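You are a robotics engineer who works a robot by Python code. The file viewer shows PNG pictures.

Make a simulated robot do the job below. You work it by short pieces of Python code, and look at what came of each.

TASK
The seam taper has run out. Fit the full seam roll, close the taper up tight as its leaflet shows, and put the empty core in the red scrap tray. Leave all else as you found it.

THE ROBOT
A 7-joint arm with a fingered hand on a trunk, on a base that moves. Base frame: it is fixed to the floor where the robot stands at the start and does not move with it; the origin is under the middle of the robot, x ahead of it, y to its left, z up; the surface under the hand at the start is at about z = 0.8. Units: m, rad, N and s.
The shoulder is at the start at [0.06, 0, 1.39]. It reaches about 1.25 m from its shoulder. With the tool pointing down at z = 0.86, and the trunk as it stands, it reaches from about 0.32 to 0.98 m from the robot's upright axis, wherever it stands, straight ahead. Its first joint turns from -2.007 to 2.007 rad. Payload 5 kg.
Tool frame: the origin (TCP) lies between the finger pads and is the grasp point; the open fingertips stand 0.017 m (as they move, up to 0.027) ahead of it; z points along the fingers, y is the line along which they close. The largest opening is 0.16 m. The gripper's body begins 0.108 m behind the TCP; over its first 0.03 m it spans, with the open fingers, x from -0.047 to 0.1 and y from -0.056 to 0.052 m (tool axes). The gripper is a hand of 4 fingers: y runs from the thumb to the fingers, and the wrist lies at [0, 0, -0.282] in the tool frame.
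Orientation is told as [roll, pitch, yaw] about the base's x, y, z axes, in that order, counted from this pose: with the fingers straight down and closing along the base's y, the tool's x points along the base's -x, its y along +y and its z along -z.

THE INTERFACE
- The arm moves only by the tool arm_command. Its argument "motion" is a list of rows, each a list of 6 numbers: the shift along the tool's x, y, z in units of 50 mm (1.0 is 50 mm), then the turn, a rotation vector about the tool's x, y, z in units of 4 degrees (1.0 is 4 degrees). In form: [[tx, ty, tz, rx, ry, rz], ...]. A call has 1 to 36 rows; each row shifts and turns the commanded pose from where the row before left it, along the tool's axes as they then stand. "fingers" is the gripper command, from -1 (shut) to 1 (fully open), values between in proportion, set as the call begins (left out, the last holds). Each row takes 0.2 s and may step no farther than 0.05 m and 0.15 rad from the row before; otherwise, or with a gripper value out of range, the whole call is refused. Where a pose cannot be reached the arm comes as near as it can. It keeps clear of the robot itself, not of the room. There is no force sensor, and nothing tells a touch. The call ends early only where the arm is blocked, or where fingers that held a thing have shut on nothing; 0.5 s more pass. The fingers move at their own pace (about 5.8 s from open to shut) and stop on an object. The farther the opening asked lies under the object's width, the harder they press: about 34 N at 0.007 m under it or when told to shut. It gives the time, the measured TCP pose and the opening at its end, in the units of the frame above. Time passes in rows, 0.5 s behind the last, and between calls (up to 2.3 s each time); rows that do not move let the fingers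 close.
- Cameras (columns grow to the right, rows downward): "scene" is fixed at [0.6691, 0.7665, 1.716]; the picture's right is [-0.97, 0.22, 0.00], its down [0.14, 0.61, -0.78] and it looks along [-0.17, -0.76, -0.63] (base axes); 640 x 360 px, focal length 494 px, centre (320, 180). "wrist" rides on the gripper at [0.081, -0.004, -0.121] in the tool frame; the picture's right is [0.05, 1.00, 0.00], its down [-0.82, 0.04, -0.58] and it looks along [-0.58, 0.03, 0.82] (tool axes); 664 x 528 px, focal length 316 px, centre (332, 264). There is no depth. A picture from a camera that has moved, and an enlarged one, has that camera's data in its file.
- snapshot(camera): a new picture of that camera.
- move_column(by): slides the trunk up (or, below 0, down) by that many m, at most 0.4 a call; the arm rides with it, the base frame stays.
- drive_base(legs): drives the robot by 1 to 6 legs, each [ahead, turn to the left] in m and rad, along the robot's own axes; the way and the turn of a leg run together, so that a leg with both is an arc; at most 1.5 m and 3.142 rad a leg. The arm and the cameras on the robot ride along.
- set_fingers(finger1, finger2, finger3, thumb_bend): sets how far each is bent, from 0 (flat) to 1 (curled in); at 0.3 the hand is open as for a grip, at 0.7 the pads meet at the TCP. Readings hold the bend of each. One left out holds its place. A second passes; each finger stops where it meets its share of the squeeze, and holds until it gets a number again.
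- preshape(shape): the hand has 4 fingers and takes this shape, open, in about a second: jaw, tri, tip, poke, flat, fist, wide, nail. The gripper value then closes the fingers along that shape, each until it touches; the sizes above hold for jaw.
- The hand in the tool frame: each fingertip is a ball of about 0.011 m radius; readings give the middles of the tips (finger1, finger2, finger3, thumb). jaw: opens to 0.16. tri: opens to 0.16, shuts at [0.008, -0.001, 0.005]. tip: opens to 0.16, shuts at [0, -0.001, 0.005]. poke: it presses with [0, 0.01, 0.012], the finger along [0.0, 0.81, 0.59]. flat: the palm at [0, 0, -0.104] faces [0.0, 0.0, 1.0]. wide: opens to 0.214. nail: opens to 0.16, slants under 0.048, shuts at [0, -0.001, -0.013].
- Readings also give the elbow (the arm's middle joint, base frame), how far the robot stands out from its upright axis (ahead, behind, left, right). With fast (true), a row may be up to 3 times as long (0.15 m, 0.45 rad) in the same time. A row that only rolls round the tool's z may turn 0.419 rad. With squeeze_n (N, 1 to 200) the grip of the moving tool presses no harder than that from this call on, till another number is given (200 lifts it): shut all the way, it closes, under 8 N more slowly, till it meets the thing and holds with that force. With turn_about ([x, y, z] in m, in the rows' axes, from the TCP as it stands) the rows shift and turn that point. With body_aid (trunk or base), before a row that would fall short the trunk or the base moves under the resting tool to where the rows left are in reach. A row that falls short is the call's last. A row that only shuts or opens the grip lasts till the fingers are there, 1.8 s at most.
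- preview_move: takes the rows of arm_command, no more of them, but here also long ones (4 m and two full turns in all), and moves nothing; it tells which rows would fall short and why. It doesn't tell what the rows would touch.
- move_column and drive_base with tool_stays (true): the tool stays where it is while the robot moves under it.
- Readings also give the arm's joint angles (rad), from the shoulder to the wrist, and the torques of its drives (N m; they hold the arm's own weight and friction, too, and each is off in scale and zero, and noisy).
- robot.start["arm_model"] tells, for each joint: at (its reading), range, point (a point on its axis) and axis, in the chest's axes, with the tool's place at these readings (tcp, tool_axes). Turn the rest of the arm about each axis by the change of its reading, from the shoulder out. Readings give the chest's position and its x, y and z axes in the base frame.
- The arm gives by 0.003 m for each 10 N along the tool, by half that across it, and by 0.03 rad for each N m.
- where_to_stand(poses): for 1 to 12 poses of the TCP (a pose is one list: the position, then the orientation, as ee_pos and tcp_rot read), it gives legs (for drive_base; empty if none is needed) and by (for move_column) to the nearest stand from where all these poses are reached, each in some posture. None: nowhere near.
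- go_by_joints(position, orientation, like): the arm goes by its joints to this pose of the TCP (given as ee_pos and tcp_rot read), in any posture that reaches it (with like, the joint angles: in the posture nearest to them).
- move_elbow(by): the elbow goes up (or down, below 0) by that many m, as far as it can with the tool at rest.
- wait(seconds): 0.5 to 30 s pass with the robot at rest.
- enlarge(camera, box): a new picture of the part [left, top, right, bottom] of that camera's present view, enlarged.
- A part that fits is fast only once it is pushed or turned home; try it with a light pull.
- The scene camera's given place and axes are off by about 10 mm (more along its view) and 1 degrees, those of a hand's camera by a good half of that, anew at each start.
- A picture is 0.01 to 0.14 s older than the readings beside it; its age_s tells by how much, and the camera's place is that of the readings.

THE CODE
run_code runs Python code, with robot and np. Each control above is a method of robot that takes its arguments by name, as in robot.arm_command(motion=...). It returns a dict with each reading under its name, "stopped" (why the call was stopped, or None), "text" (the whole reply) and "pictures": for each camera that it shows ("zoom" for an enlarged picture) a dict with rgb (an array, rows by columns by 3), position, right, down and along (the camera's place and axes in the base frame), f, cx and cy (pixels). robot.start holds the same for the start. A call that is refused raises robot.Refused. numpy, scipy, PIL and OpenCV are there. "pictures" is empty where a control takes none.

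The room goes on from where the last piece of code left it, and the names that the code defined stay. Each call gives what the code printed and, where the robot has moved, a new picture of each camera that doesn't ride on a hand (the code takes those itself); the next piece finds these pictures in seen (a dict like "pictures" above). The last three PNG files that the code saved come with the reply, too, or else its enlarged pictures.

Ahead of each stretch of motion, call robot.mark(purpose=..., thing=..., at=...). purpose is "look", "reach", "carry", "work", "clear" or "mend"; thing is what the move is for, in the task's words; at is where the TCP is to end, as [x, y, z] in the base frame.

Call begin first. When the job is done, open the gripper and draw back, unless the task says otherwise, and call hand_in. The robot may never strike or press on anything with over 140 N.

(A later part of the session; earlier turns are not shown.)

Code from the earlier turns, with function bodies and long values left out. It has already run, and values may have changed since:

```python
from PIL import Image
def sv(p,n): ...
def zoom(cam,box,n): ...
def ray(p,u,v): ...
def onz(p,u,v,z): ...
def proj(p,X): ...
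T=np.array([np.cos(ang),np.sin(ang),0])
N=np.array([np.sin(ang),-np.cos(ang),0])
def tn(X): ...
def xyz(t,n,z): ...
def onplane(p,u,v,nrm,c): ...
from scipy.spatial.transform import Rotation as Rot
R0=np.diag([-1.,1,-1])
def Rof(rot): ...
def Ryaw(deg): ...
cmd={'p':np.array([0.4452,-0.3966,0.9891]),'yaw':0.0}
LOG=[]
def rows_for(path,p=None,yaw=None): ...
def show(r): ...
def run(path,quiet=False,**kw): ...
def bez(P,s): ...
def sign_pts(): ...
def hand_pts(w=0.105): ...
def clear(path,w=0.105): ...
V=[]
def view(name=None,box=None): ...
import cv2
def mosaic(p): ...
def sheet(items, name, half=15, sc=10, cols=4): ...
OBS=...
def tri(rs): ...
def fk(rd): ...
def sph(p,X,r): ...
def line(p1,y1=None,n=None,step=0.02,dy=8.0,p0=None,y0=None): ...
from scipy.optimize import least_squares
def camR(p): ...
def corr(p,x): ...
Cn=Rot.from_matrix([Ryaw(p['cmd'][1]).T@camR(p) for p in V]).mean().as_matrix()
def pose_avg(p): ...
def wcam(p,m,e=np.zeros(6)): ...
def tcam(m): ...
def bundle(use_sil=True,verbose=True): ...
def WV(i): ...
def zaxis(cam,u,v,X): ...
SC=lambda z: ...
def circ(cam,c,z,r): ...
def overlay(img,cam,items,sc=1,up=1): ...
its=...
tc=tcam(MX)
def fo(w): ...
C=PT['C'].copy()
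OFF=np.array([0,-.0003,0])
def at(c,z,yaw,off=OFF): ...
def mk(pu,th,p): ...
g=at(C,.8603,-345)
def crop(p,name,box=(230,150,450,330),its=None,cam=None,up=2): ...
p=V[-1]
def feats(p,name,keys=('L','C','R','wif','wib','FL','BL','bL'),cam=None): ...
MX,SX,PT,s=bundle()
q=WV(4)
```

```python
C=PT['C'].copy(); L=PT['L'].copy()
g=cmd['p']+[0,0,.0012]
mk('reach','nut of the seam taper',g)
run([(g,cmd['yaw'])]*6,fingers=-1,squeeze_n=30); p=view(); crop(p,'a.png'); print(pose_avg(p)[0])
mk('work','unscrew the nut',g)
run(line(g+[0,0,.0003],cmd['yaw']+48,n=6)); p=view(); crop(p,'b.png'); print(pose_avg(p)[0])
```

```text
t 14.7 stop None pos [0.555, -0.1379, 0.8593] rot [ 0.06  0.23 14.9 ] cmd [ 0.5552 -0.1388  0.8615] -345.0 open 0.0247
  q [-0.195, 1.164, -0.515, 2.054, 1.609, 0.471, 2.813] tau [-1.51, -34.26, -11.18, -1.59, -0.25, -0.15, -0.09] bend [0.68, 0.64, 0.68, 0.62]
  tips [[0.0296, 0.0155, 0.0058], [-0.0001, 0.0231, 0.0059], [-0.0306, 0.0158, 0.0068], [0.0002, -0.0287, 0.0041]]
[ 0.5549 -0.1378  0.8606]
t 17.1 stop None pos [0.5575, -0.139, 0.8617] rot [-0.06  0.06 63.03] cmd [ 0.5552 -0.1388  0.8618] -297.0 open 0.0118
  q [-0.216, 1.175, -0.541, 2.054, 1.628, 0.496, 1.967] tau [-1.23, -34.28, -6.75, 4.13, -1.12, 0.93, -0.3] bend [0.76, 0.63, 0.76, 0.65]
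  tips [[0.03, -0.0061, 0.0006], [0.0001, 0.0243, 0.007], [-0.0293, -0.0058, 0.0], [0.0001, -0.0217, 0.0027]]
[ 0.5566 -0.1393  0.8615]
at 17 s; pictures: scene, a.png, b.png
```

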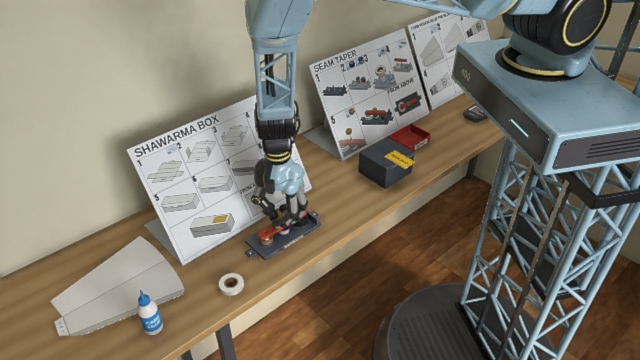

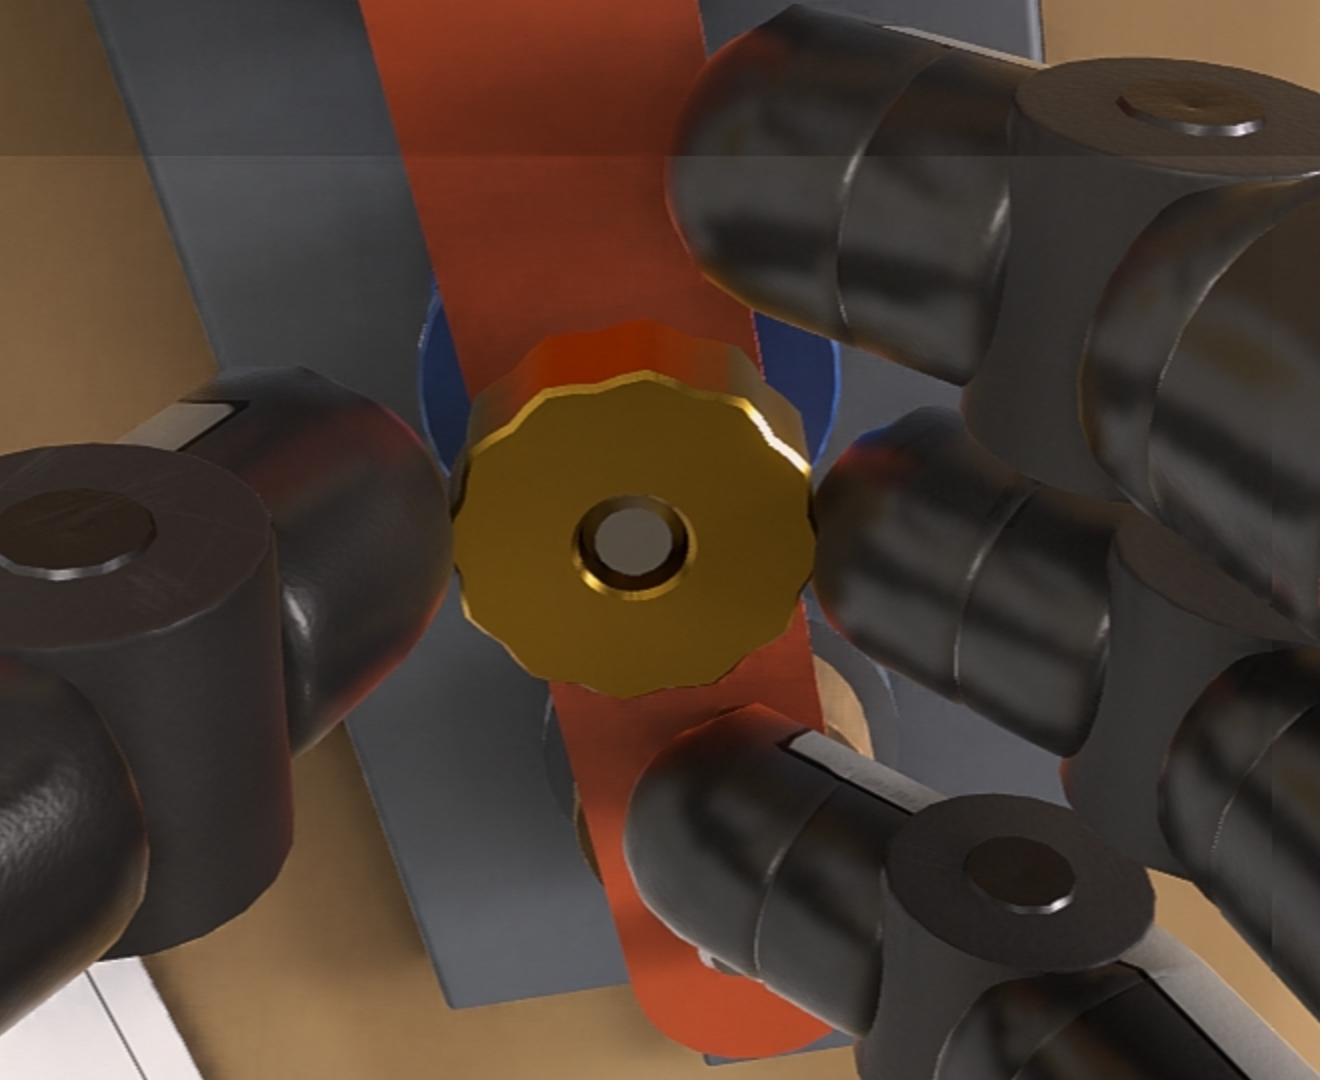

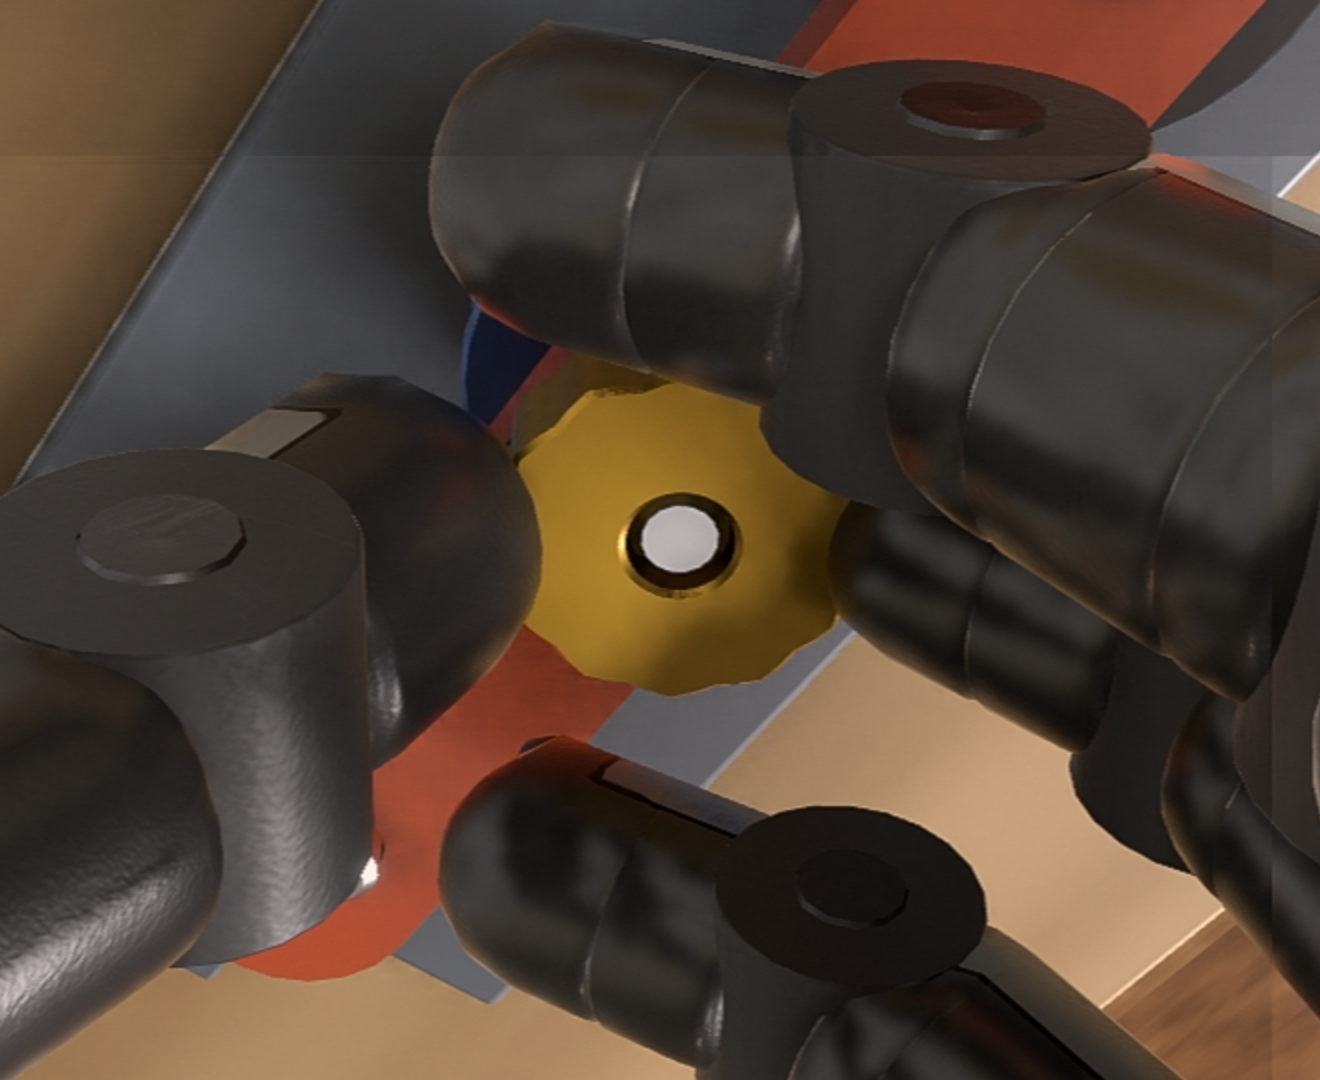

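```python
run(line(cmd['p'],cmd['yaw']+72,n=9),fingers=fo(.025),squeeze_n=12); p=view(); crop(p,'a.png'); print(pose_avg(p)[0])
sheet([(V[4],337,243),(V[5],336,240),(V[6],343,240),(V[7],338,240)],'b.png')
```

```text
t 19.4 stop None pos [0.5541, -0.1378, 0.8613] rot [  0.06   0.06 134.93] cmd [ 0.5552 -0.1388  0.8618] -225.0 open 0.026
  q [-0.264, 1.197, -0.59, 2.059, 1.648, 0.546, 0.721] tau [-1.2, -35.19, -10.87, -1.97, -0.03, -0.23, -0.23] bend [0.64, 0.63, 0.64, 0.63]
  tips [[0.0303, 0.0232, 0.0061], [0.0001, 0.0243, 0.007], [-0.0294, 0.0234, 0.0064], [-0.0002, -0.0265, 0.0032]]
[ 0.5544 -0.1374  0.8618]
at 19 s; pictures: scene, a.png, b.png
```

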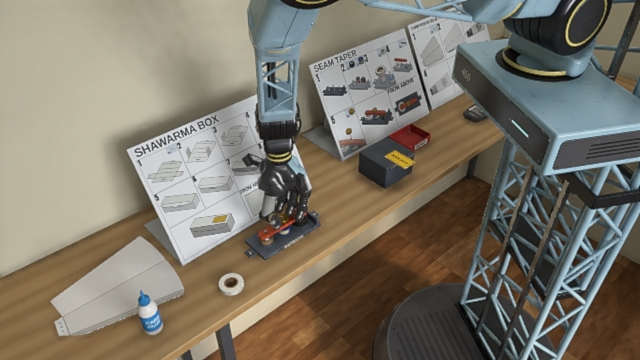

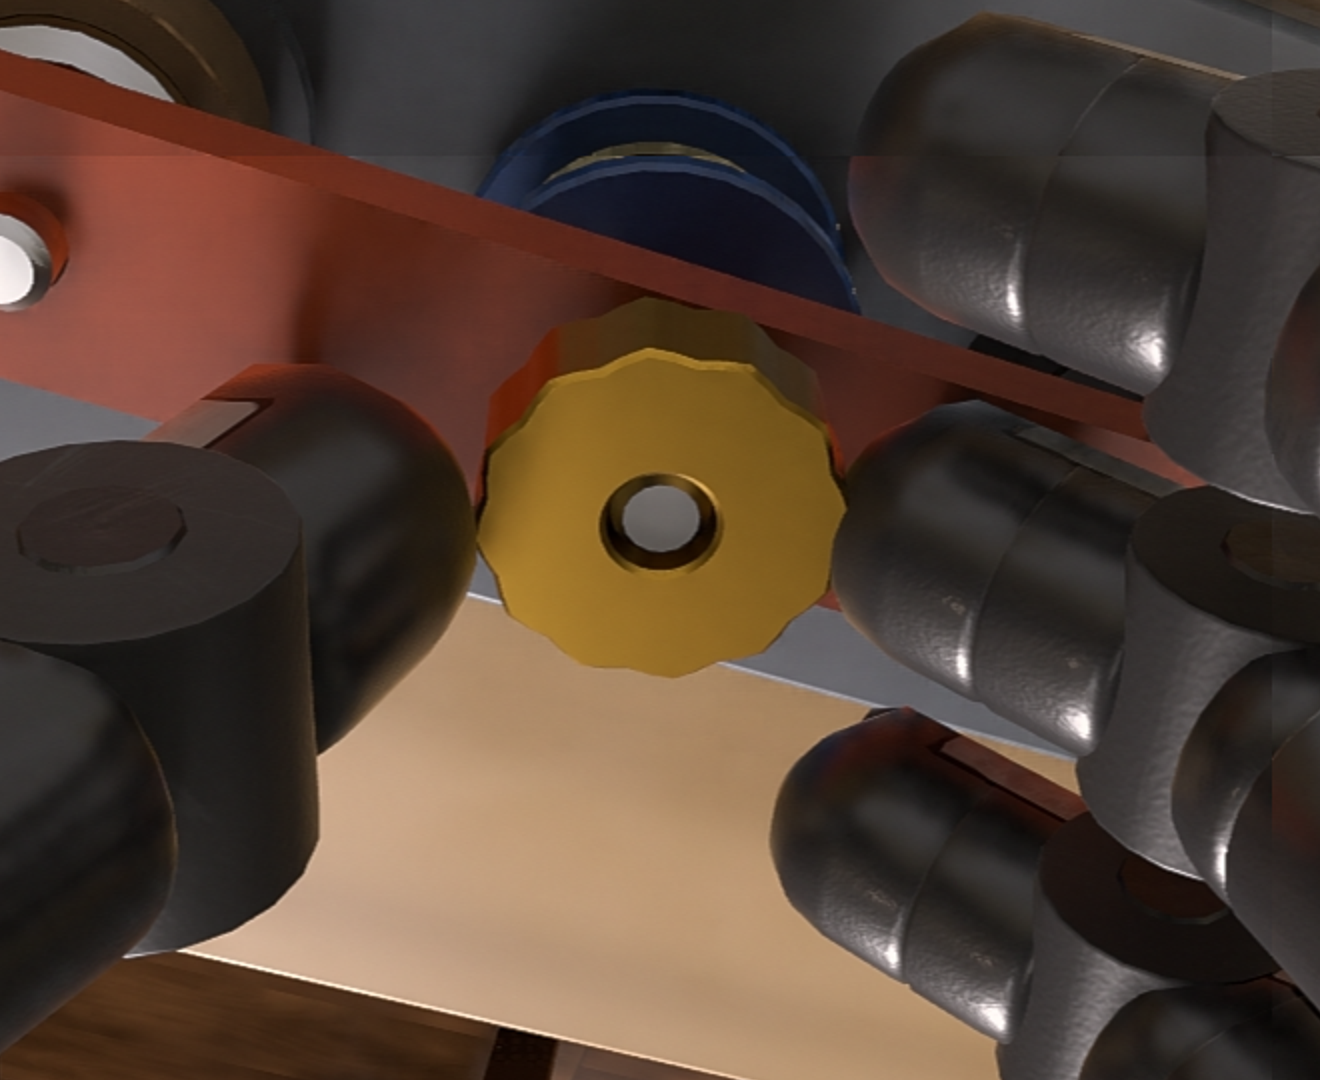

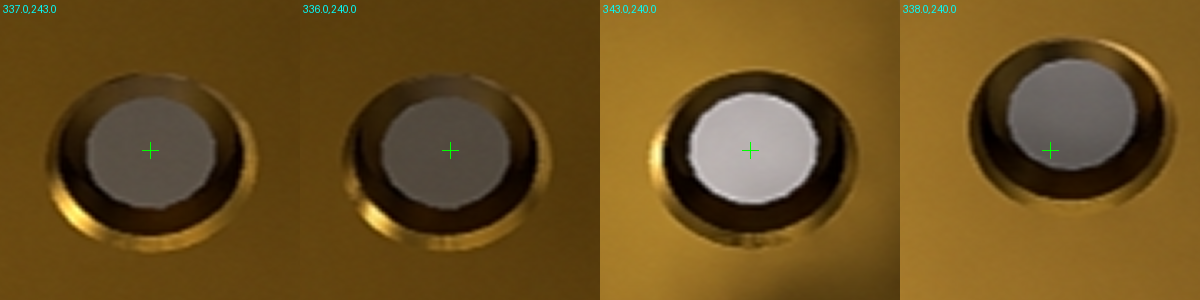

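```python
run(line(cmd['p']-[0,0,.0007],cmd['yaw']+15,n=2)); p=view(); print(pose_avg(p)[0])
def topdown(p,c,z,half=.022,res=400,cam=None,base=False):
    q=cam or wcam(p,MX); g=np.linspace(-half,half,res); a,b=np.meshgrid(g,g)
    if base: e1,e2=-T,-N
    else: e1,e2=q['R'][:,1]*[1,1,0],-q['R'][:,0]*[1,1,0]
    X=np.array([c[0],c[1],z])+a[...,None]*e1+b[...,None]*e2
    uv=proj(q,X)*3-0.5
    return cv2.remap(mosaic(p),uv[...,0].astype(np.float32),uv[...,1].astype(np.float32),cv2.INTER_CUBIC)
Image.fromarray(np.vstack([np.hstack([topdown(V[i],C,.8567,base=b) for i in (5,6,7,8)]) for b in (False,True)])).save('a.png')
zn2=zoom('scene',[265,205,301,226],'b.png')
zoom('wrist',[290,195,400,283],'c.png');
```

```text
t 20.2 stop None pos [0.5539, -0.1379, 0.8611] rot [  0.23  -0.11 150.11] cmd [ 0.5552 -0.1388  0.8611] -210.0 open 0.0246
  q [-0.276, 1.204, -0.604, 2.059, 1.649, 0.559, 0.461] tau [-0.83, -36.23, -11.45, -1.41, 0.11, -0.17, 0.12] bend [0.64, 0.63, 0.64, 0.64]
  tips [[0.0303, 0.0232, 0.0061], [0.0008, 0.0239, 0.0067], [-0.0294, 0.0234, 0.0064], [-0.0002, -0.0265, 0.0032]]
[ 0.5542 -0.1377  0.8614]
at 20 s; pictures: scene, a.png, b.png, c.png
```

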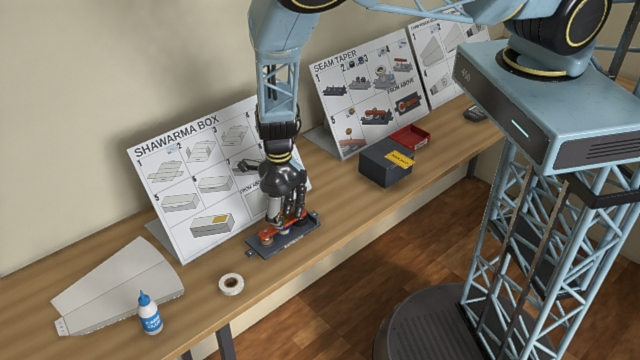

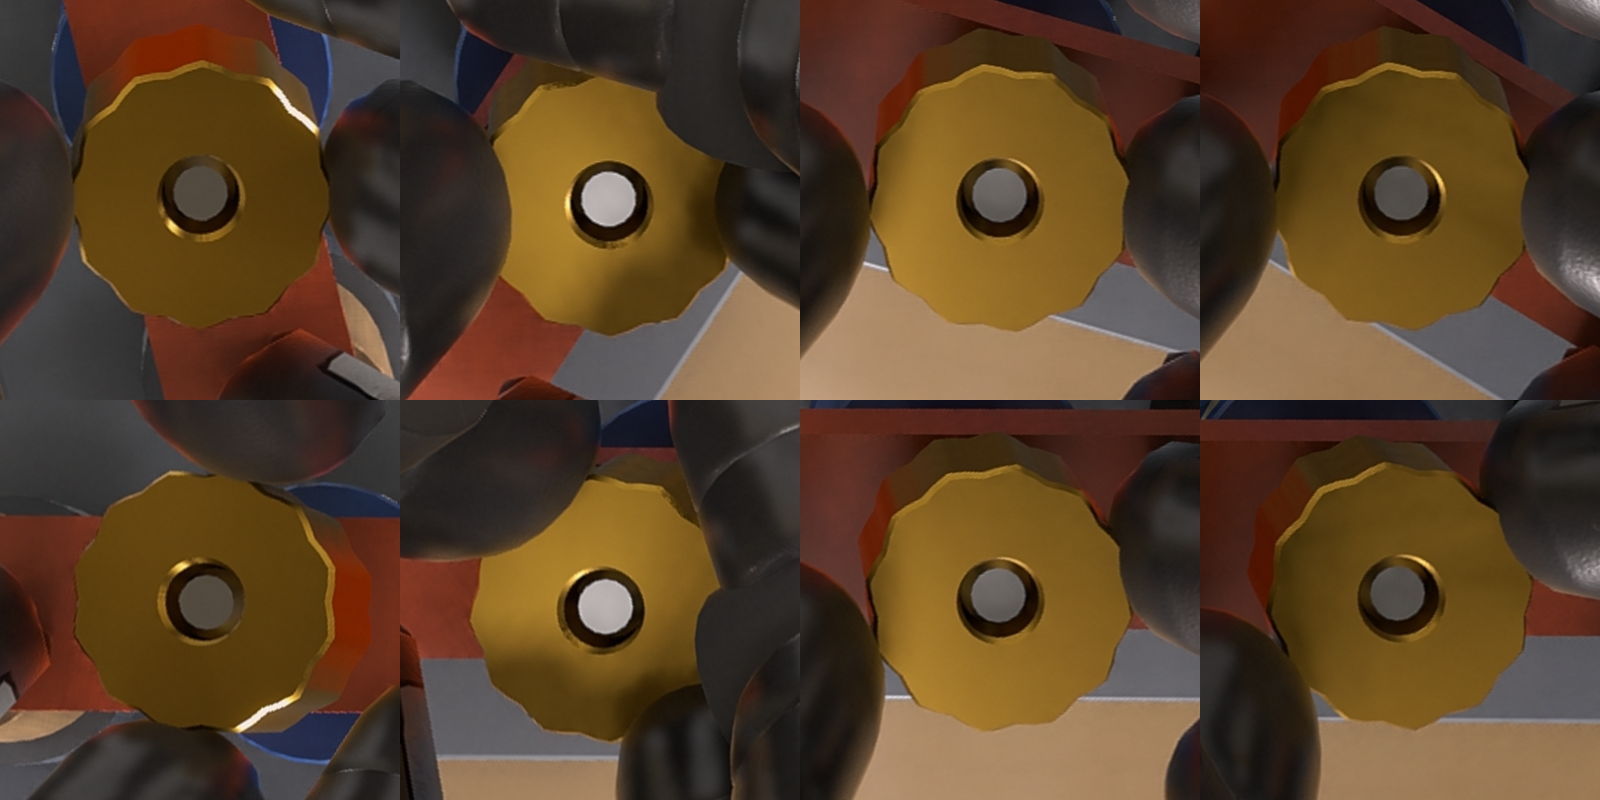

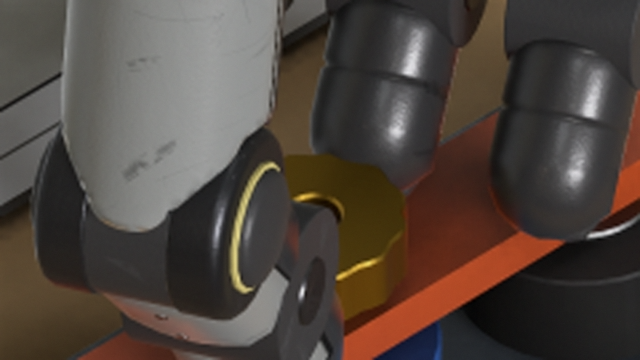

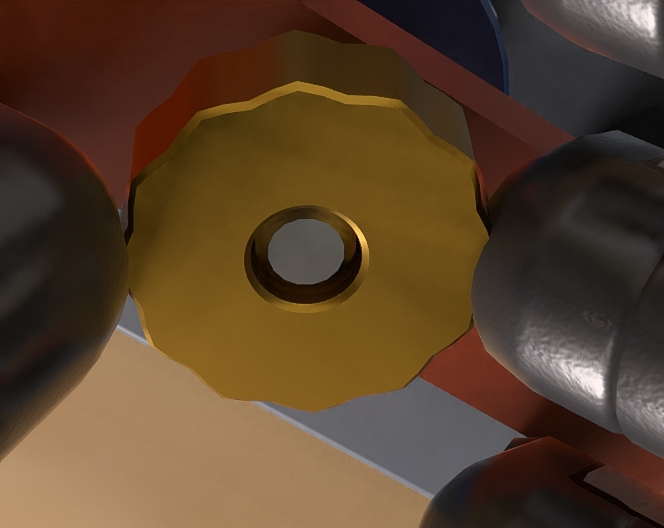

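```python
g=cmd['p']+[0,0,.004]
mk('work','pull the nut off its stud',g)
run(line(g,n=3)); p=view(); print(pose_avg(p)[0])
zn3=zoom('scene',[265,205,301,226],'b.png')
zoom('wrist',[290,195,400,283],'c.png');
```

```text
t 20.9 stop None pos [0.5537, -0.1373, 0.8635] rot [  0.11  -0.06 150.  ] cmd [ 0.5552 -0.1388  0.8651] -210.0 open 0.0248
  q [-0.276, 1.201, -0.604, 2.061, 1.648, 0.559, 0.464] tau [-1.84, -35.68, -12.81, -1.08, -0.16, 0.02, -0.18] bend [0.64, 0.63, 0.64, 0.64]
  tips [[0.0303, 0.0232, 0.0061], [0.0004, 0.0244, 0.0071], [-0.0294, 0.0234, 0.0064], [0.0001, -0.0245, 0.0037]]
[ 0.5542 -0.1376  0.8634]
at 21 s; pictures: scene, b.png, c.png
```

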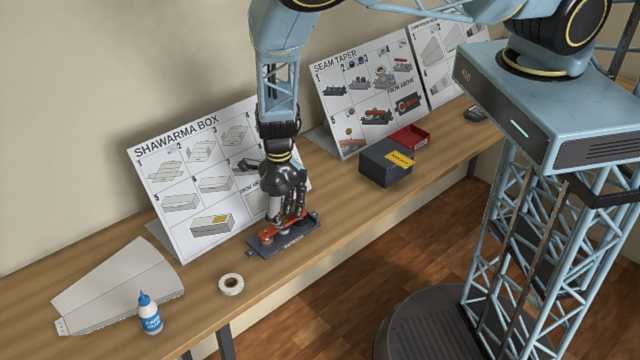

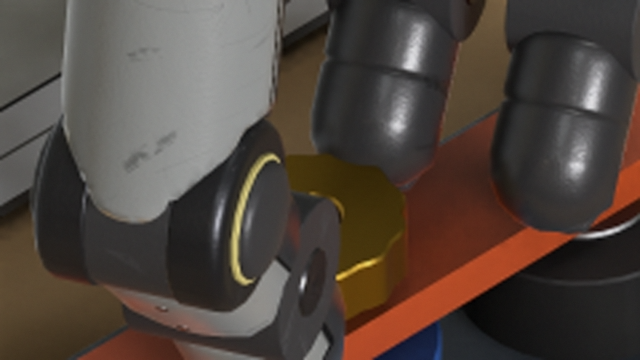

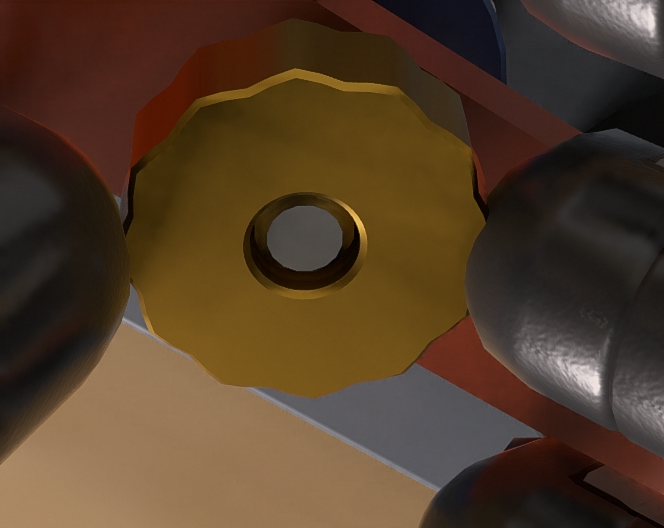

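```python
from scipy.ndimage import map_coordinates, gaussian_filter
def fitcirc(img,c0,r0,dr,angs,iters=3):
    g=gaussian_filter(np.sqrt(img.astype(float)),(1,1,0)); c=np.array(c0,float); r=r0
    for it in range(iters):
        rs=np.arange(r-dr,r+dr,.1); pts=[]
        for a in angs:
            x=c[0]+rs*np.cos(a); y=c[1]+rs*np.sin(a)
            pr=np.stack([map_coordinates(g[...,k],[y,x],order=3,prefilter=False) for k in range(3)],1); d=np.linalg.norm(np.gradient(pr,axis=0),axis=1); j=d.argmax(); pts.append((x[j],y[j]))
        pts=np.array(pts); f=least_squares(lambda v:np.hypot(*(pts-v[:2]).T)-v[2],[*c,r],loss='cauchy',f_scale=.4); c=f.x[:2]; r=f.x[2]; dr=max(dr*.6,2)
    return c,r
def fitlobes(img,c0):
    f=img.astype(float); yel=gaussian_filter((f[...,1]-f[...,2])/(f.sum(2)+10),1)
    g=gaussian_filter(np.sqrt(f),(1,1,0)); pts=[]
    for a in np.radians(np.arange(25,156,1.)):
        rs=np.arange(120,145,.1); x=c0[0]+rs*np.cos(a); y=c0[1]+rs*np.sin(a)
        d=np.gradient(map_coordinates(yel,[y,x],order=3,prefilter=False)); j=d.argmin(); pts.append((x[j],y[j]))
    pts=np.array(pts)
    def res(v):
        d=pts-v[:2]; th=np.arctan2(d[:,1],d[:,0]); return np.hypot(*d.T)-v[2]-v[3]*np.cos(12*th)-v[4]*np.sin(12*th)
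    s_=least_squares(res,[*c0,130,0,0],loss='cauchy',f_scale=.7); return s_.x[:3],np.degrees(np.arctan2(s_.x[4],s_.x[3]))/12
ims=[]
for i in range(4,len(V)):
    im=topdown(V[i],C,.8567); cs,rs_=fitcirc(im,(202,195),27,8,np.linspace(0,6.28,60),4); cr,rr=fitcirc(im,cs+[0,5],43.5,3,np.linspace(0,6.28,90))
    print(i,V[i]['cmd'][1]+345,cs,round(rs_,1),cr-cs,round(rr,1),fitlobes(im,cr))
    ims.append(cv2.resize(cv2.getRectSubPix(im,(110,110),tuple(map(float,cs))),(440,440),interpolation=cv2.INTER_CUBIC))
Image.fromarray(np.vstack([np.hstack(ims[:3]),np.hstack(ims[3:6])])).save('a.png')
zoom('scene',[330,118,376,156],'b.png');
```

```text
4 0.0 [195.601  193.5183] 27.3 [0.4286 5.0442] 44.3 (array([196.7873, 197.6026, 128.144 ]), np.float64(0.3402383668114943))
5 0.0 [200.1698 192.6522] 27.3 [0.5374 4.9573] 44.1 (array([201.481 , 197.8585, 126.9495]), np.float64(0.3356129489195958))
6 48.0 [208.1548 198.7126] 27.6 [0.7798 6.0897] 43.8 (array([206.8175, 201.2178, 130.7475]), np.float64(-1.4078144417126817))
7 120.0 [199.1972 194.6766] 27.3 [-1.877   3.7871] 40.4 (array([199.6019, 197.4638, 130.6773]), np.float64(-7.363752253778716))
8 135.0 [200.8742 192.7006] 27.3 [0.9292 6.4517] 44.0 (array([202.2315, 195.6514, 130.5015]), np.float64(-5.838386126754421))
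9 135.0 [198.7961 193.3641] 27.4 [-1.8065  3.8199] 40.7 (array([200.0751, 195.4369, 131.2966]), np.float64(-5.958197902948995))
at 21 s; pictures: a.png, b.png
```

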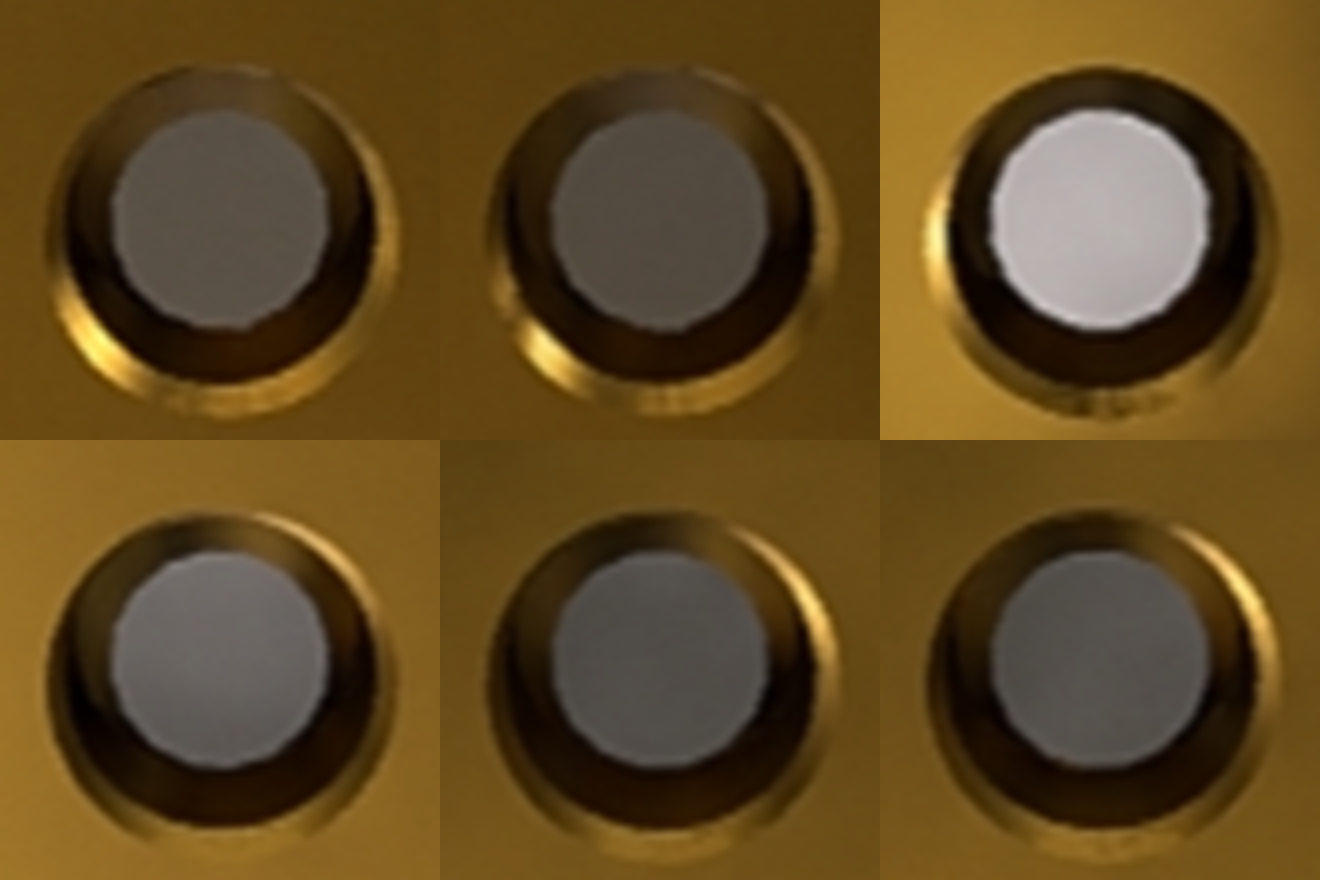

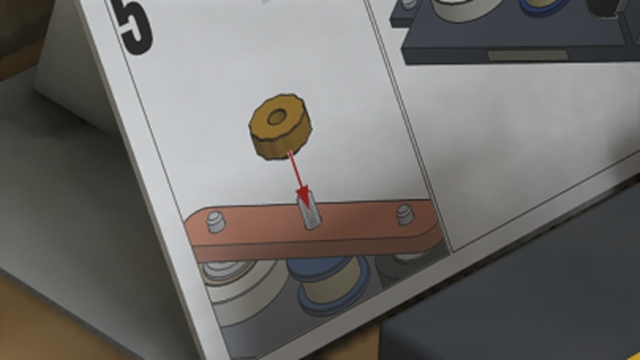

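```python
g=np.array([C[0],C[1],.8605])
mk('work','unscrew the nut',g)
path=line(g,cmd['yaw']+16,n=2); path+=line(g,-20,dy=16,p0=g,y0=path[-1][1])
run(path); p=view(); print(pose_avg(p)[0])
def nutlook(ids,name):
    ims=[];big=[]
    for i in ids:
        im=topdown(V[i],C,.8567); cs,rs_=fitcirc(im,(202,195),27,8,np.linspace(0,6.28,60),4)
        print(i,V[i]['cmd'][1]+345,cs,round(rs_,1),fitlobes(im,cs+[0,5]))
        ims.append(cv2.resize(cv2.getRectSubPix(im,(110,110),tuple(map(float,cs))),(440,440),interpolation=cv2.INTER_CUBIC)); big.append(cv2.resize(im,(440,440)))
    Image.fromarray(np.vstack([np.hstack(ims),np.hstack(big)])).save(name)
nutlook([5,8,len(V)-1],'a.png')
zn4=zoom('scene',[265,205,301,226],'b.png')
zoom('wrist',[290,195,400,283],'c.png');
```

```text
t 24.0 stop stopped in row 13: the arm was blocked; the commanded pose is now the measured one pos [0.5458, -0.13, 0.8597] rot [  1.09   2.46 -75.8 ] cmd [ 0.5551 -0.1392  0.8605] -20.0 open 0.0248
  q [-0.342, 1.257, -0.681, 2.079, 1.726, 0.696, -1.918] tau [0.94, -33.98, -10.14, 2.62, -0.48, -2.6, -2.56] bend [0.64, 0.63, 0.64, 0.64]
  tips [[0.0303, 0.0232, 0.0061], [-0.0002, 0.0245, 0.0051], [-0.0297, 0.0234, 0.0068], [-0.0009, -0.0234, 0.0027]]
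time: 24.0
ee_pos: [0.5458, -0.13, 0.8597]
tcp_rot: [0.019, 0.043, -1.323]
opening: 0.0248
shape: jaw
bend: [0.64, 0.63, 0.64, 0.64]
fingertips: [[0.0303, 0.0232, 0.0061], [-0.0002, 0.0245, 0.0051], [-0.0297, 0.0234, 0.0068], [-0.0009, -0.0234, 0.0027]]
joint angles: [-0.342, 1.257, -0.681, 2.079, 1.726, 0.696, -1.918]
joint torques: [0.94, -33.98, -10.14, 2.62, -0.48, -2.6, -2.56]
elbow: [0.5278, 0.1362, 1.5141]
joints allow a turn about the tool's z of: [5.061, -1.047]
trunk travel left (down, up): [-0.746, 0.244]
robot x, y, heading: [0.0024, 0.0013, -0.006]
stands out: [0.626, 0.31, 0.35, 0.35]
chest position: [0.0008, -0.0014, 1.391]
chest axes: [[1.0, -0.002, 0.0001], [0.002, 1.0, 0.0012], [-0.0001, -0.0012, 1.0]]
stopped in row 13: the arm was blocked; the commanded pose is now the measured one
[ 0.5506 -0.1294  0.8606]
5 0.0 [200.1698 192.6522] 27.3 (array([201.4538, 197.814 , 126.986 ]), np.float64(0.34112878209447944))
8 135.0 [200.8742 192.7006] 27.3 (array([202.2318, 195.5917, 130.5548]), np.float64(-5.836139705009678))
10 325.0 [194.4057 190.9683] 25.4 (array([195.6074, 198.3984, 131.2042]), np.float64(6.842786702950208))
at 24 s; pictures: scene, a.png, b.png, c.png
```

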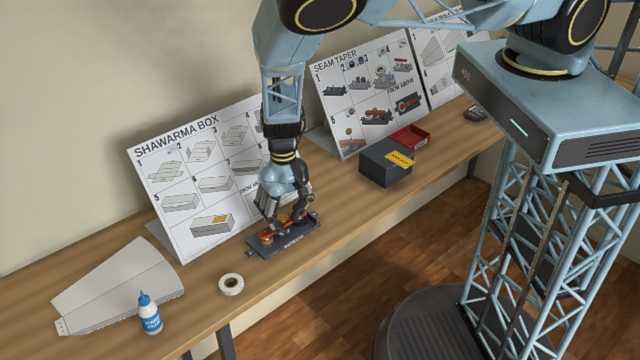

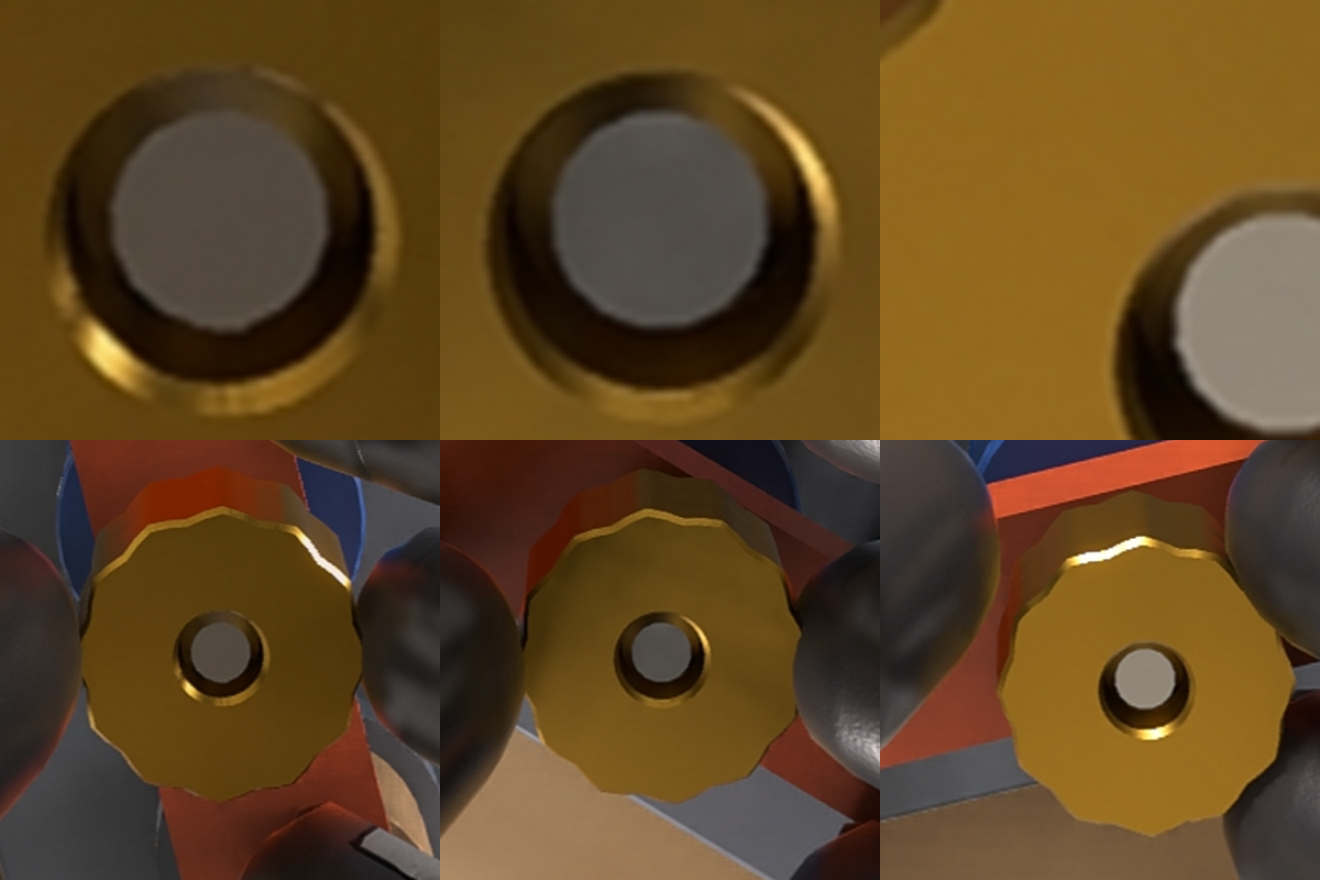

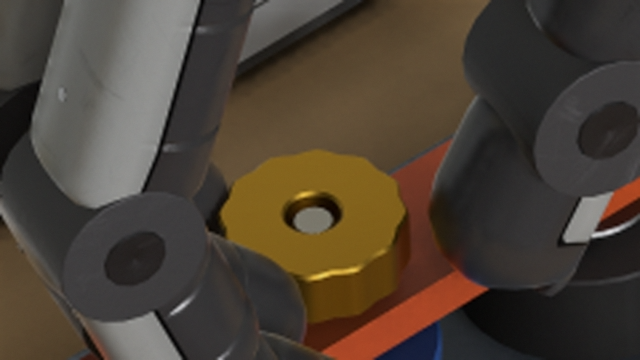

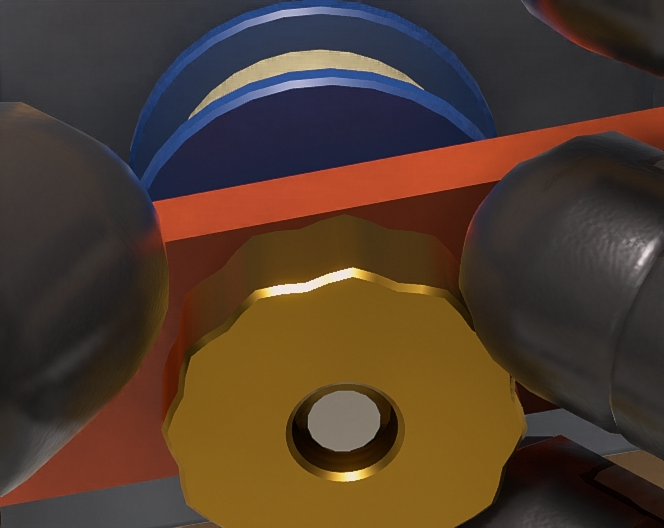

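```python
p=V[-1]; f=fk(p['read']); Rm=Rot.from_matrix([Rof(p['ee'][1]),Rof(np.radians(f[1])),camR(p)@Cn.T]).mean().as_matrix()
ps=np.array([p['ee'][0],f[0],p['position']-Rm@np.array([.0808,-.0036,-.1206])]); print(ps,Rot.from_matrix(Rm@R0).as_euler('xyz',degrees=True)); pm=ps.mean(0)
def grows(p0,Ra,poses):
    rows=[]
    for q,R in poses:
        rows.append([float(x) for x in [*(Ra.T@(q-p0)/.05),*(Rot.from_matrix(Ra.T@R).as_rotvec(degrees=True)/4)]]); p0,Ra=q,R
    return rows
def interp(p0,Ra,p1,Rb,n):
    v=Rot.from_matrix(Ra.T@Rb).as_rotvec(); return [(p0+(p1-p0)*(i+1)/n,Ra@Rot.from_rotvec(v*(i+1)/n).as_matrix()) for i in range(n)]
g=np.array([C[0],C[1],.866]); y1=-100.
mk('mend','nut of the seam taper',g)
rows=grows(pm,Rm,interp(pm,Rm,g,Ryaw(y1),5))
r=robot.arm_command(motion=rows,fingers=fo(.040)); cmd['p']=g; cmd['yaw']=y1; LOG.append((dict(cmd),{k:v for k,v in r.items() if k!='pictures'})); show(r)
p=view(); crop(p,'a.png',its=[(C,.8577,.015),(PT['L'],.8468,.0027),(PT['R'],.8468,.0027)],box=(200,150,480,330))
def meas(p):
    f=fk(p['read']); Rm=Rot.from_matrix([Rof(p['ee'][1]),Rof(np.radians(f[1])),camR(p)@Cn.T]).mean().as_matrix()
    ps=np.array([p['ee'][0],f[0],p['position']-Rm@np.array([.0808,-.0036,-.1206])]); return ps.mean(0),Rot.from_matrix(Rm@R0).as_euler('xyz',degrees=True)
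print(meas(p)); zoom('scene',[262,200,310,227],'b.png');
```

```text
[[ 0.5458 -0.13    0.8597]
 [ 0.5471 -0.1286  0.8612]
 [ 0.5454 -0.1276  0.8608]] [  1.1343   2.4868 -75.757 ]
t 25.6 stop None pos [0.5579, -0.1374, 0.866] rot [ -0.46  -0.69 -91.67] cmd [ 0.5551 -0.1392  0.866 ] -100.0 open 0.0399
  q [-0.382, 1.272, -0.717, 2.051, 1.672, 0.672, -1.552] tau [-0.41, -36.05, -12.67, -0.59, -0.16, 0.03, -0.01] bend [0.6, 0.6, 0.6, 0.6]
  tips [[0.0305, 0.0315, 0.0069], [0.0005, 0.0304, 0.0064], [-0.0302, 0.031, 0.0068], [0.0, -0.033, 0.0045]]
(array([ 0.5574, -0.1376,  0.8651]), array([ -0.4255,  -0.6591, -91.6152]))
at 26 s; pictures: scene, a.png, b.png
```

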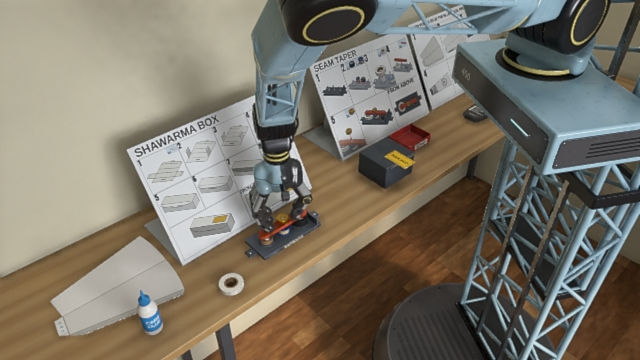

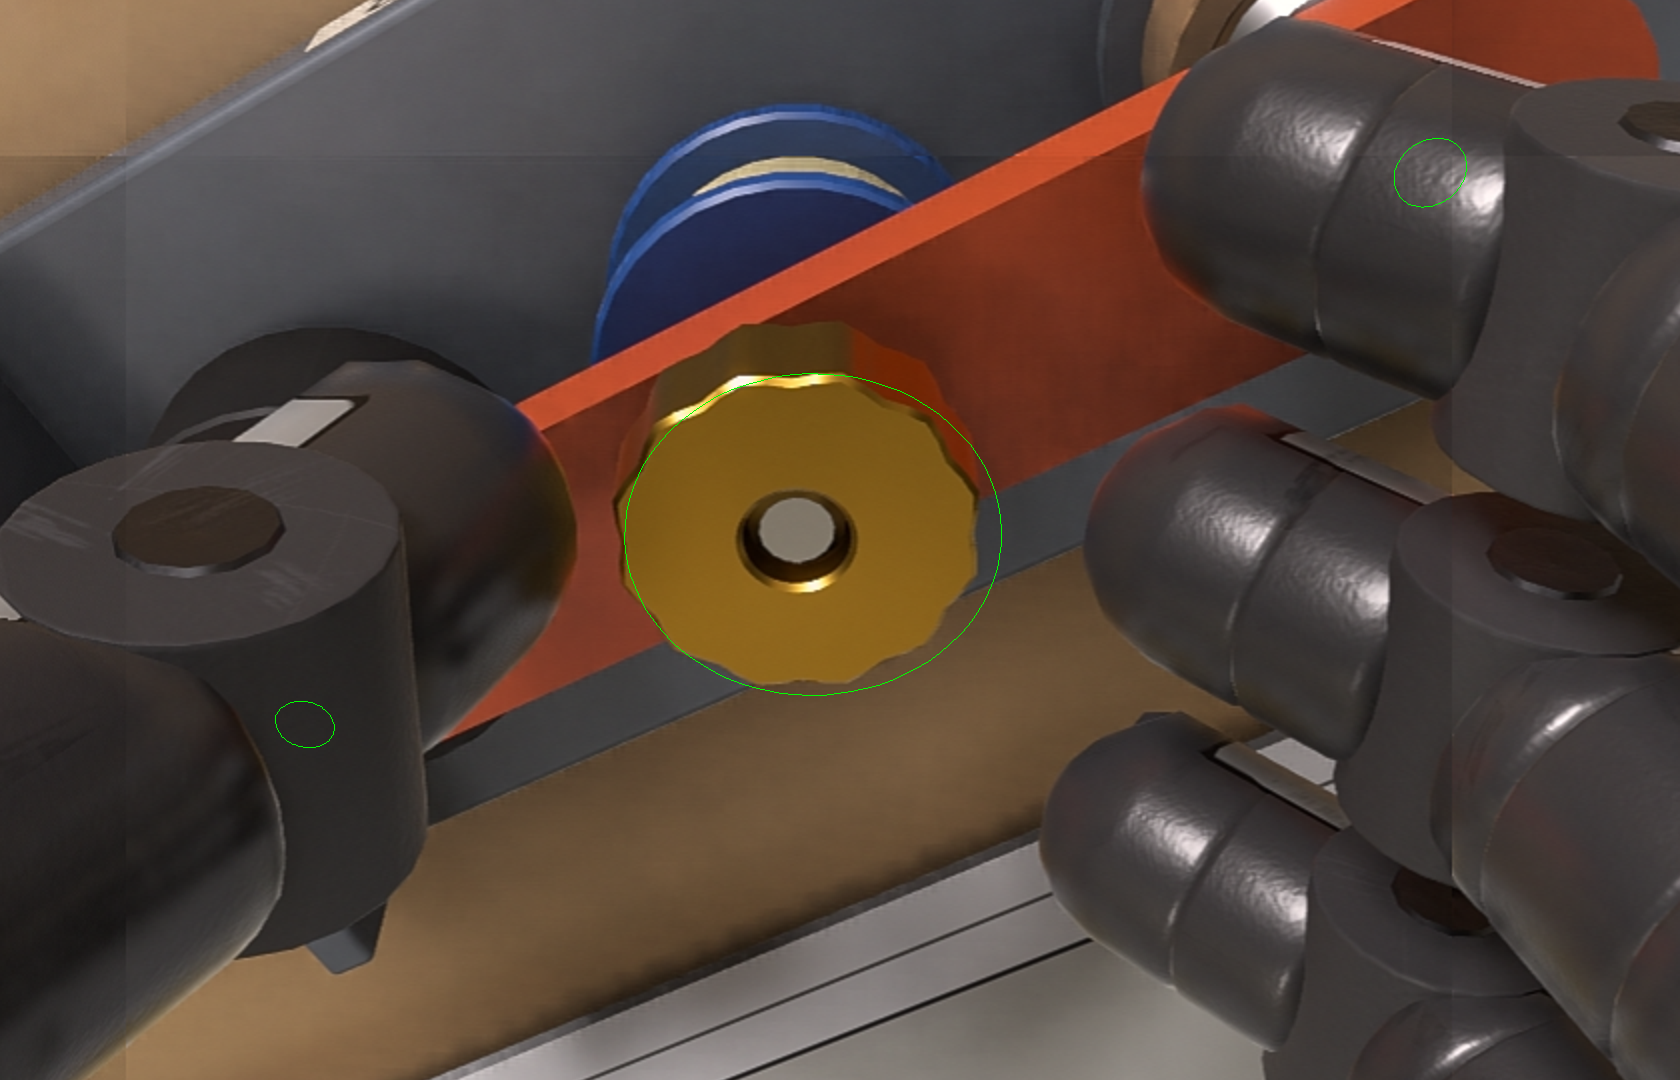

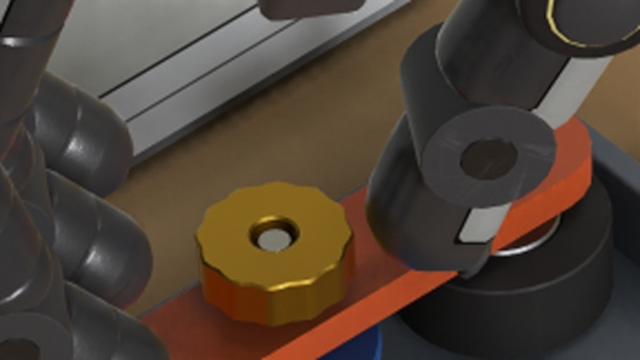

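```python
p=V[-1]; pm,eu=meas(p); Rm=Rof(np.radians(eu)); p['avg']=(pm,Rm); q=wcam(p,MX)
Xn=onz(q,200+797/6,150+529.5/6,.8558); print(Xn,Xn-C,p['read']['chest position'],p['read']['chest axes'])
pm=pm-0.8*(Xn-C)*[1,1,0]
g=np.array([C[0],C[1],.8645]); y1=-107.
mk('reach','nut of the seam taper',[C[0],C[1],.863])
rows=grows(pm,Rm,interp(pm,Rm,g,Ryaw(y1),2))
cmd['p']=g; cmd['yaw']=y1
path=line(g,-329,dy=23); path+=line(g-[0,0,.0015],-345,n=2,p0=g,y0=-329)
rows+=rows_for(path)
r=robot.arm_command(motion=rows); cmd['p'],cmd['yaw']=path[-1]; LOG.append((dict(cmd),{k:v for k,v in r.items() if k!='pictures'})); show(r)
p=view(); print(meas(p)); crop(p,'a.png',its=[(C,.8577,.015),(PT['L'],.8468,.0027),(PT['R'],.8468,.0027)]); feats(p,'b.png')
```

```text
[ 0.5547 -0.1389  0.8558] [-0.0004  0.0003 -0.    ] [-0.0008, -0.0002, 1.3911] [[1.0, -0.0029, -0.0002], [0.0029, 1.0, 0.0002], [0.0002, -0.0002, 1.0]]
t 29.3 stop None pos [0.5559, -0.1374, 0.8614] rot [-0.29  0.11 14.38] cmd [ 0.5551 -0.1392  0.863 ] -345.0 open 0.0399
  q [-0.194, 1.155, -0.508, 2.059, 1.618, 0.459, 2.806] tau [-0.04, -35.92, -8.8, -0.05, -0.45, -0.39, -0.24] bend [0.6, 0.6, 0.6, 0.6]
  tips [[0.0305, 0.0315, 0.0069], [0.0005, 0.0304, 0.0064], [-0.0302, 0.031, 0.0068], [0.0, -0.033, 0.0045]]
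(array([ 0.5555, -0.138 ,  0.8622]), array([-0.1891, -0.0043, 14.5051]))
[('L', 354.0, 307.0), ('C', 337.0, 238.0), ('R', 309.0, 113.0), ('wif', 402.0, 16.0), ('wib', 200.0, 69.0), ('FL', 415.0, 299.0), ('BL', 307.0, 316.0), ('bL', 362.0, 319.0)]
at 29 s; pictures: scene, a.png, b.png
```

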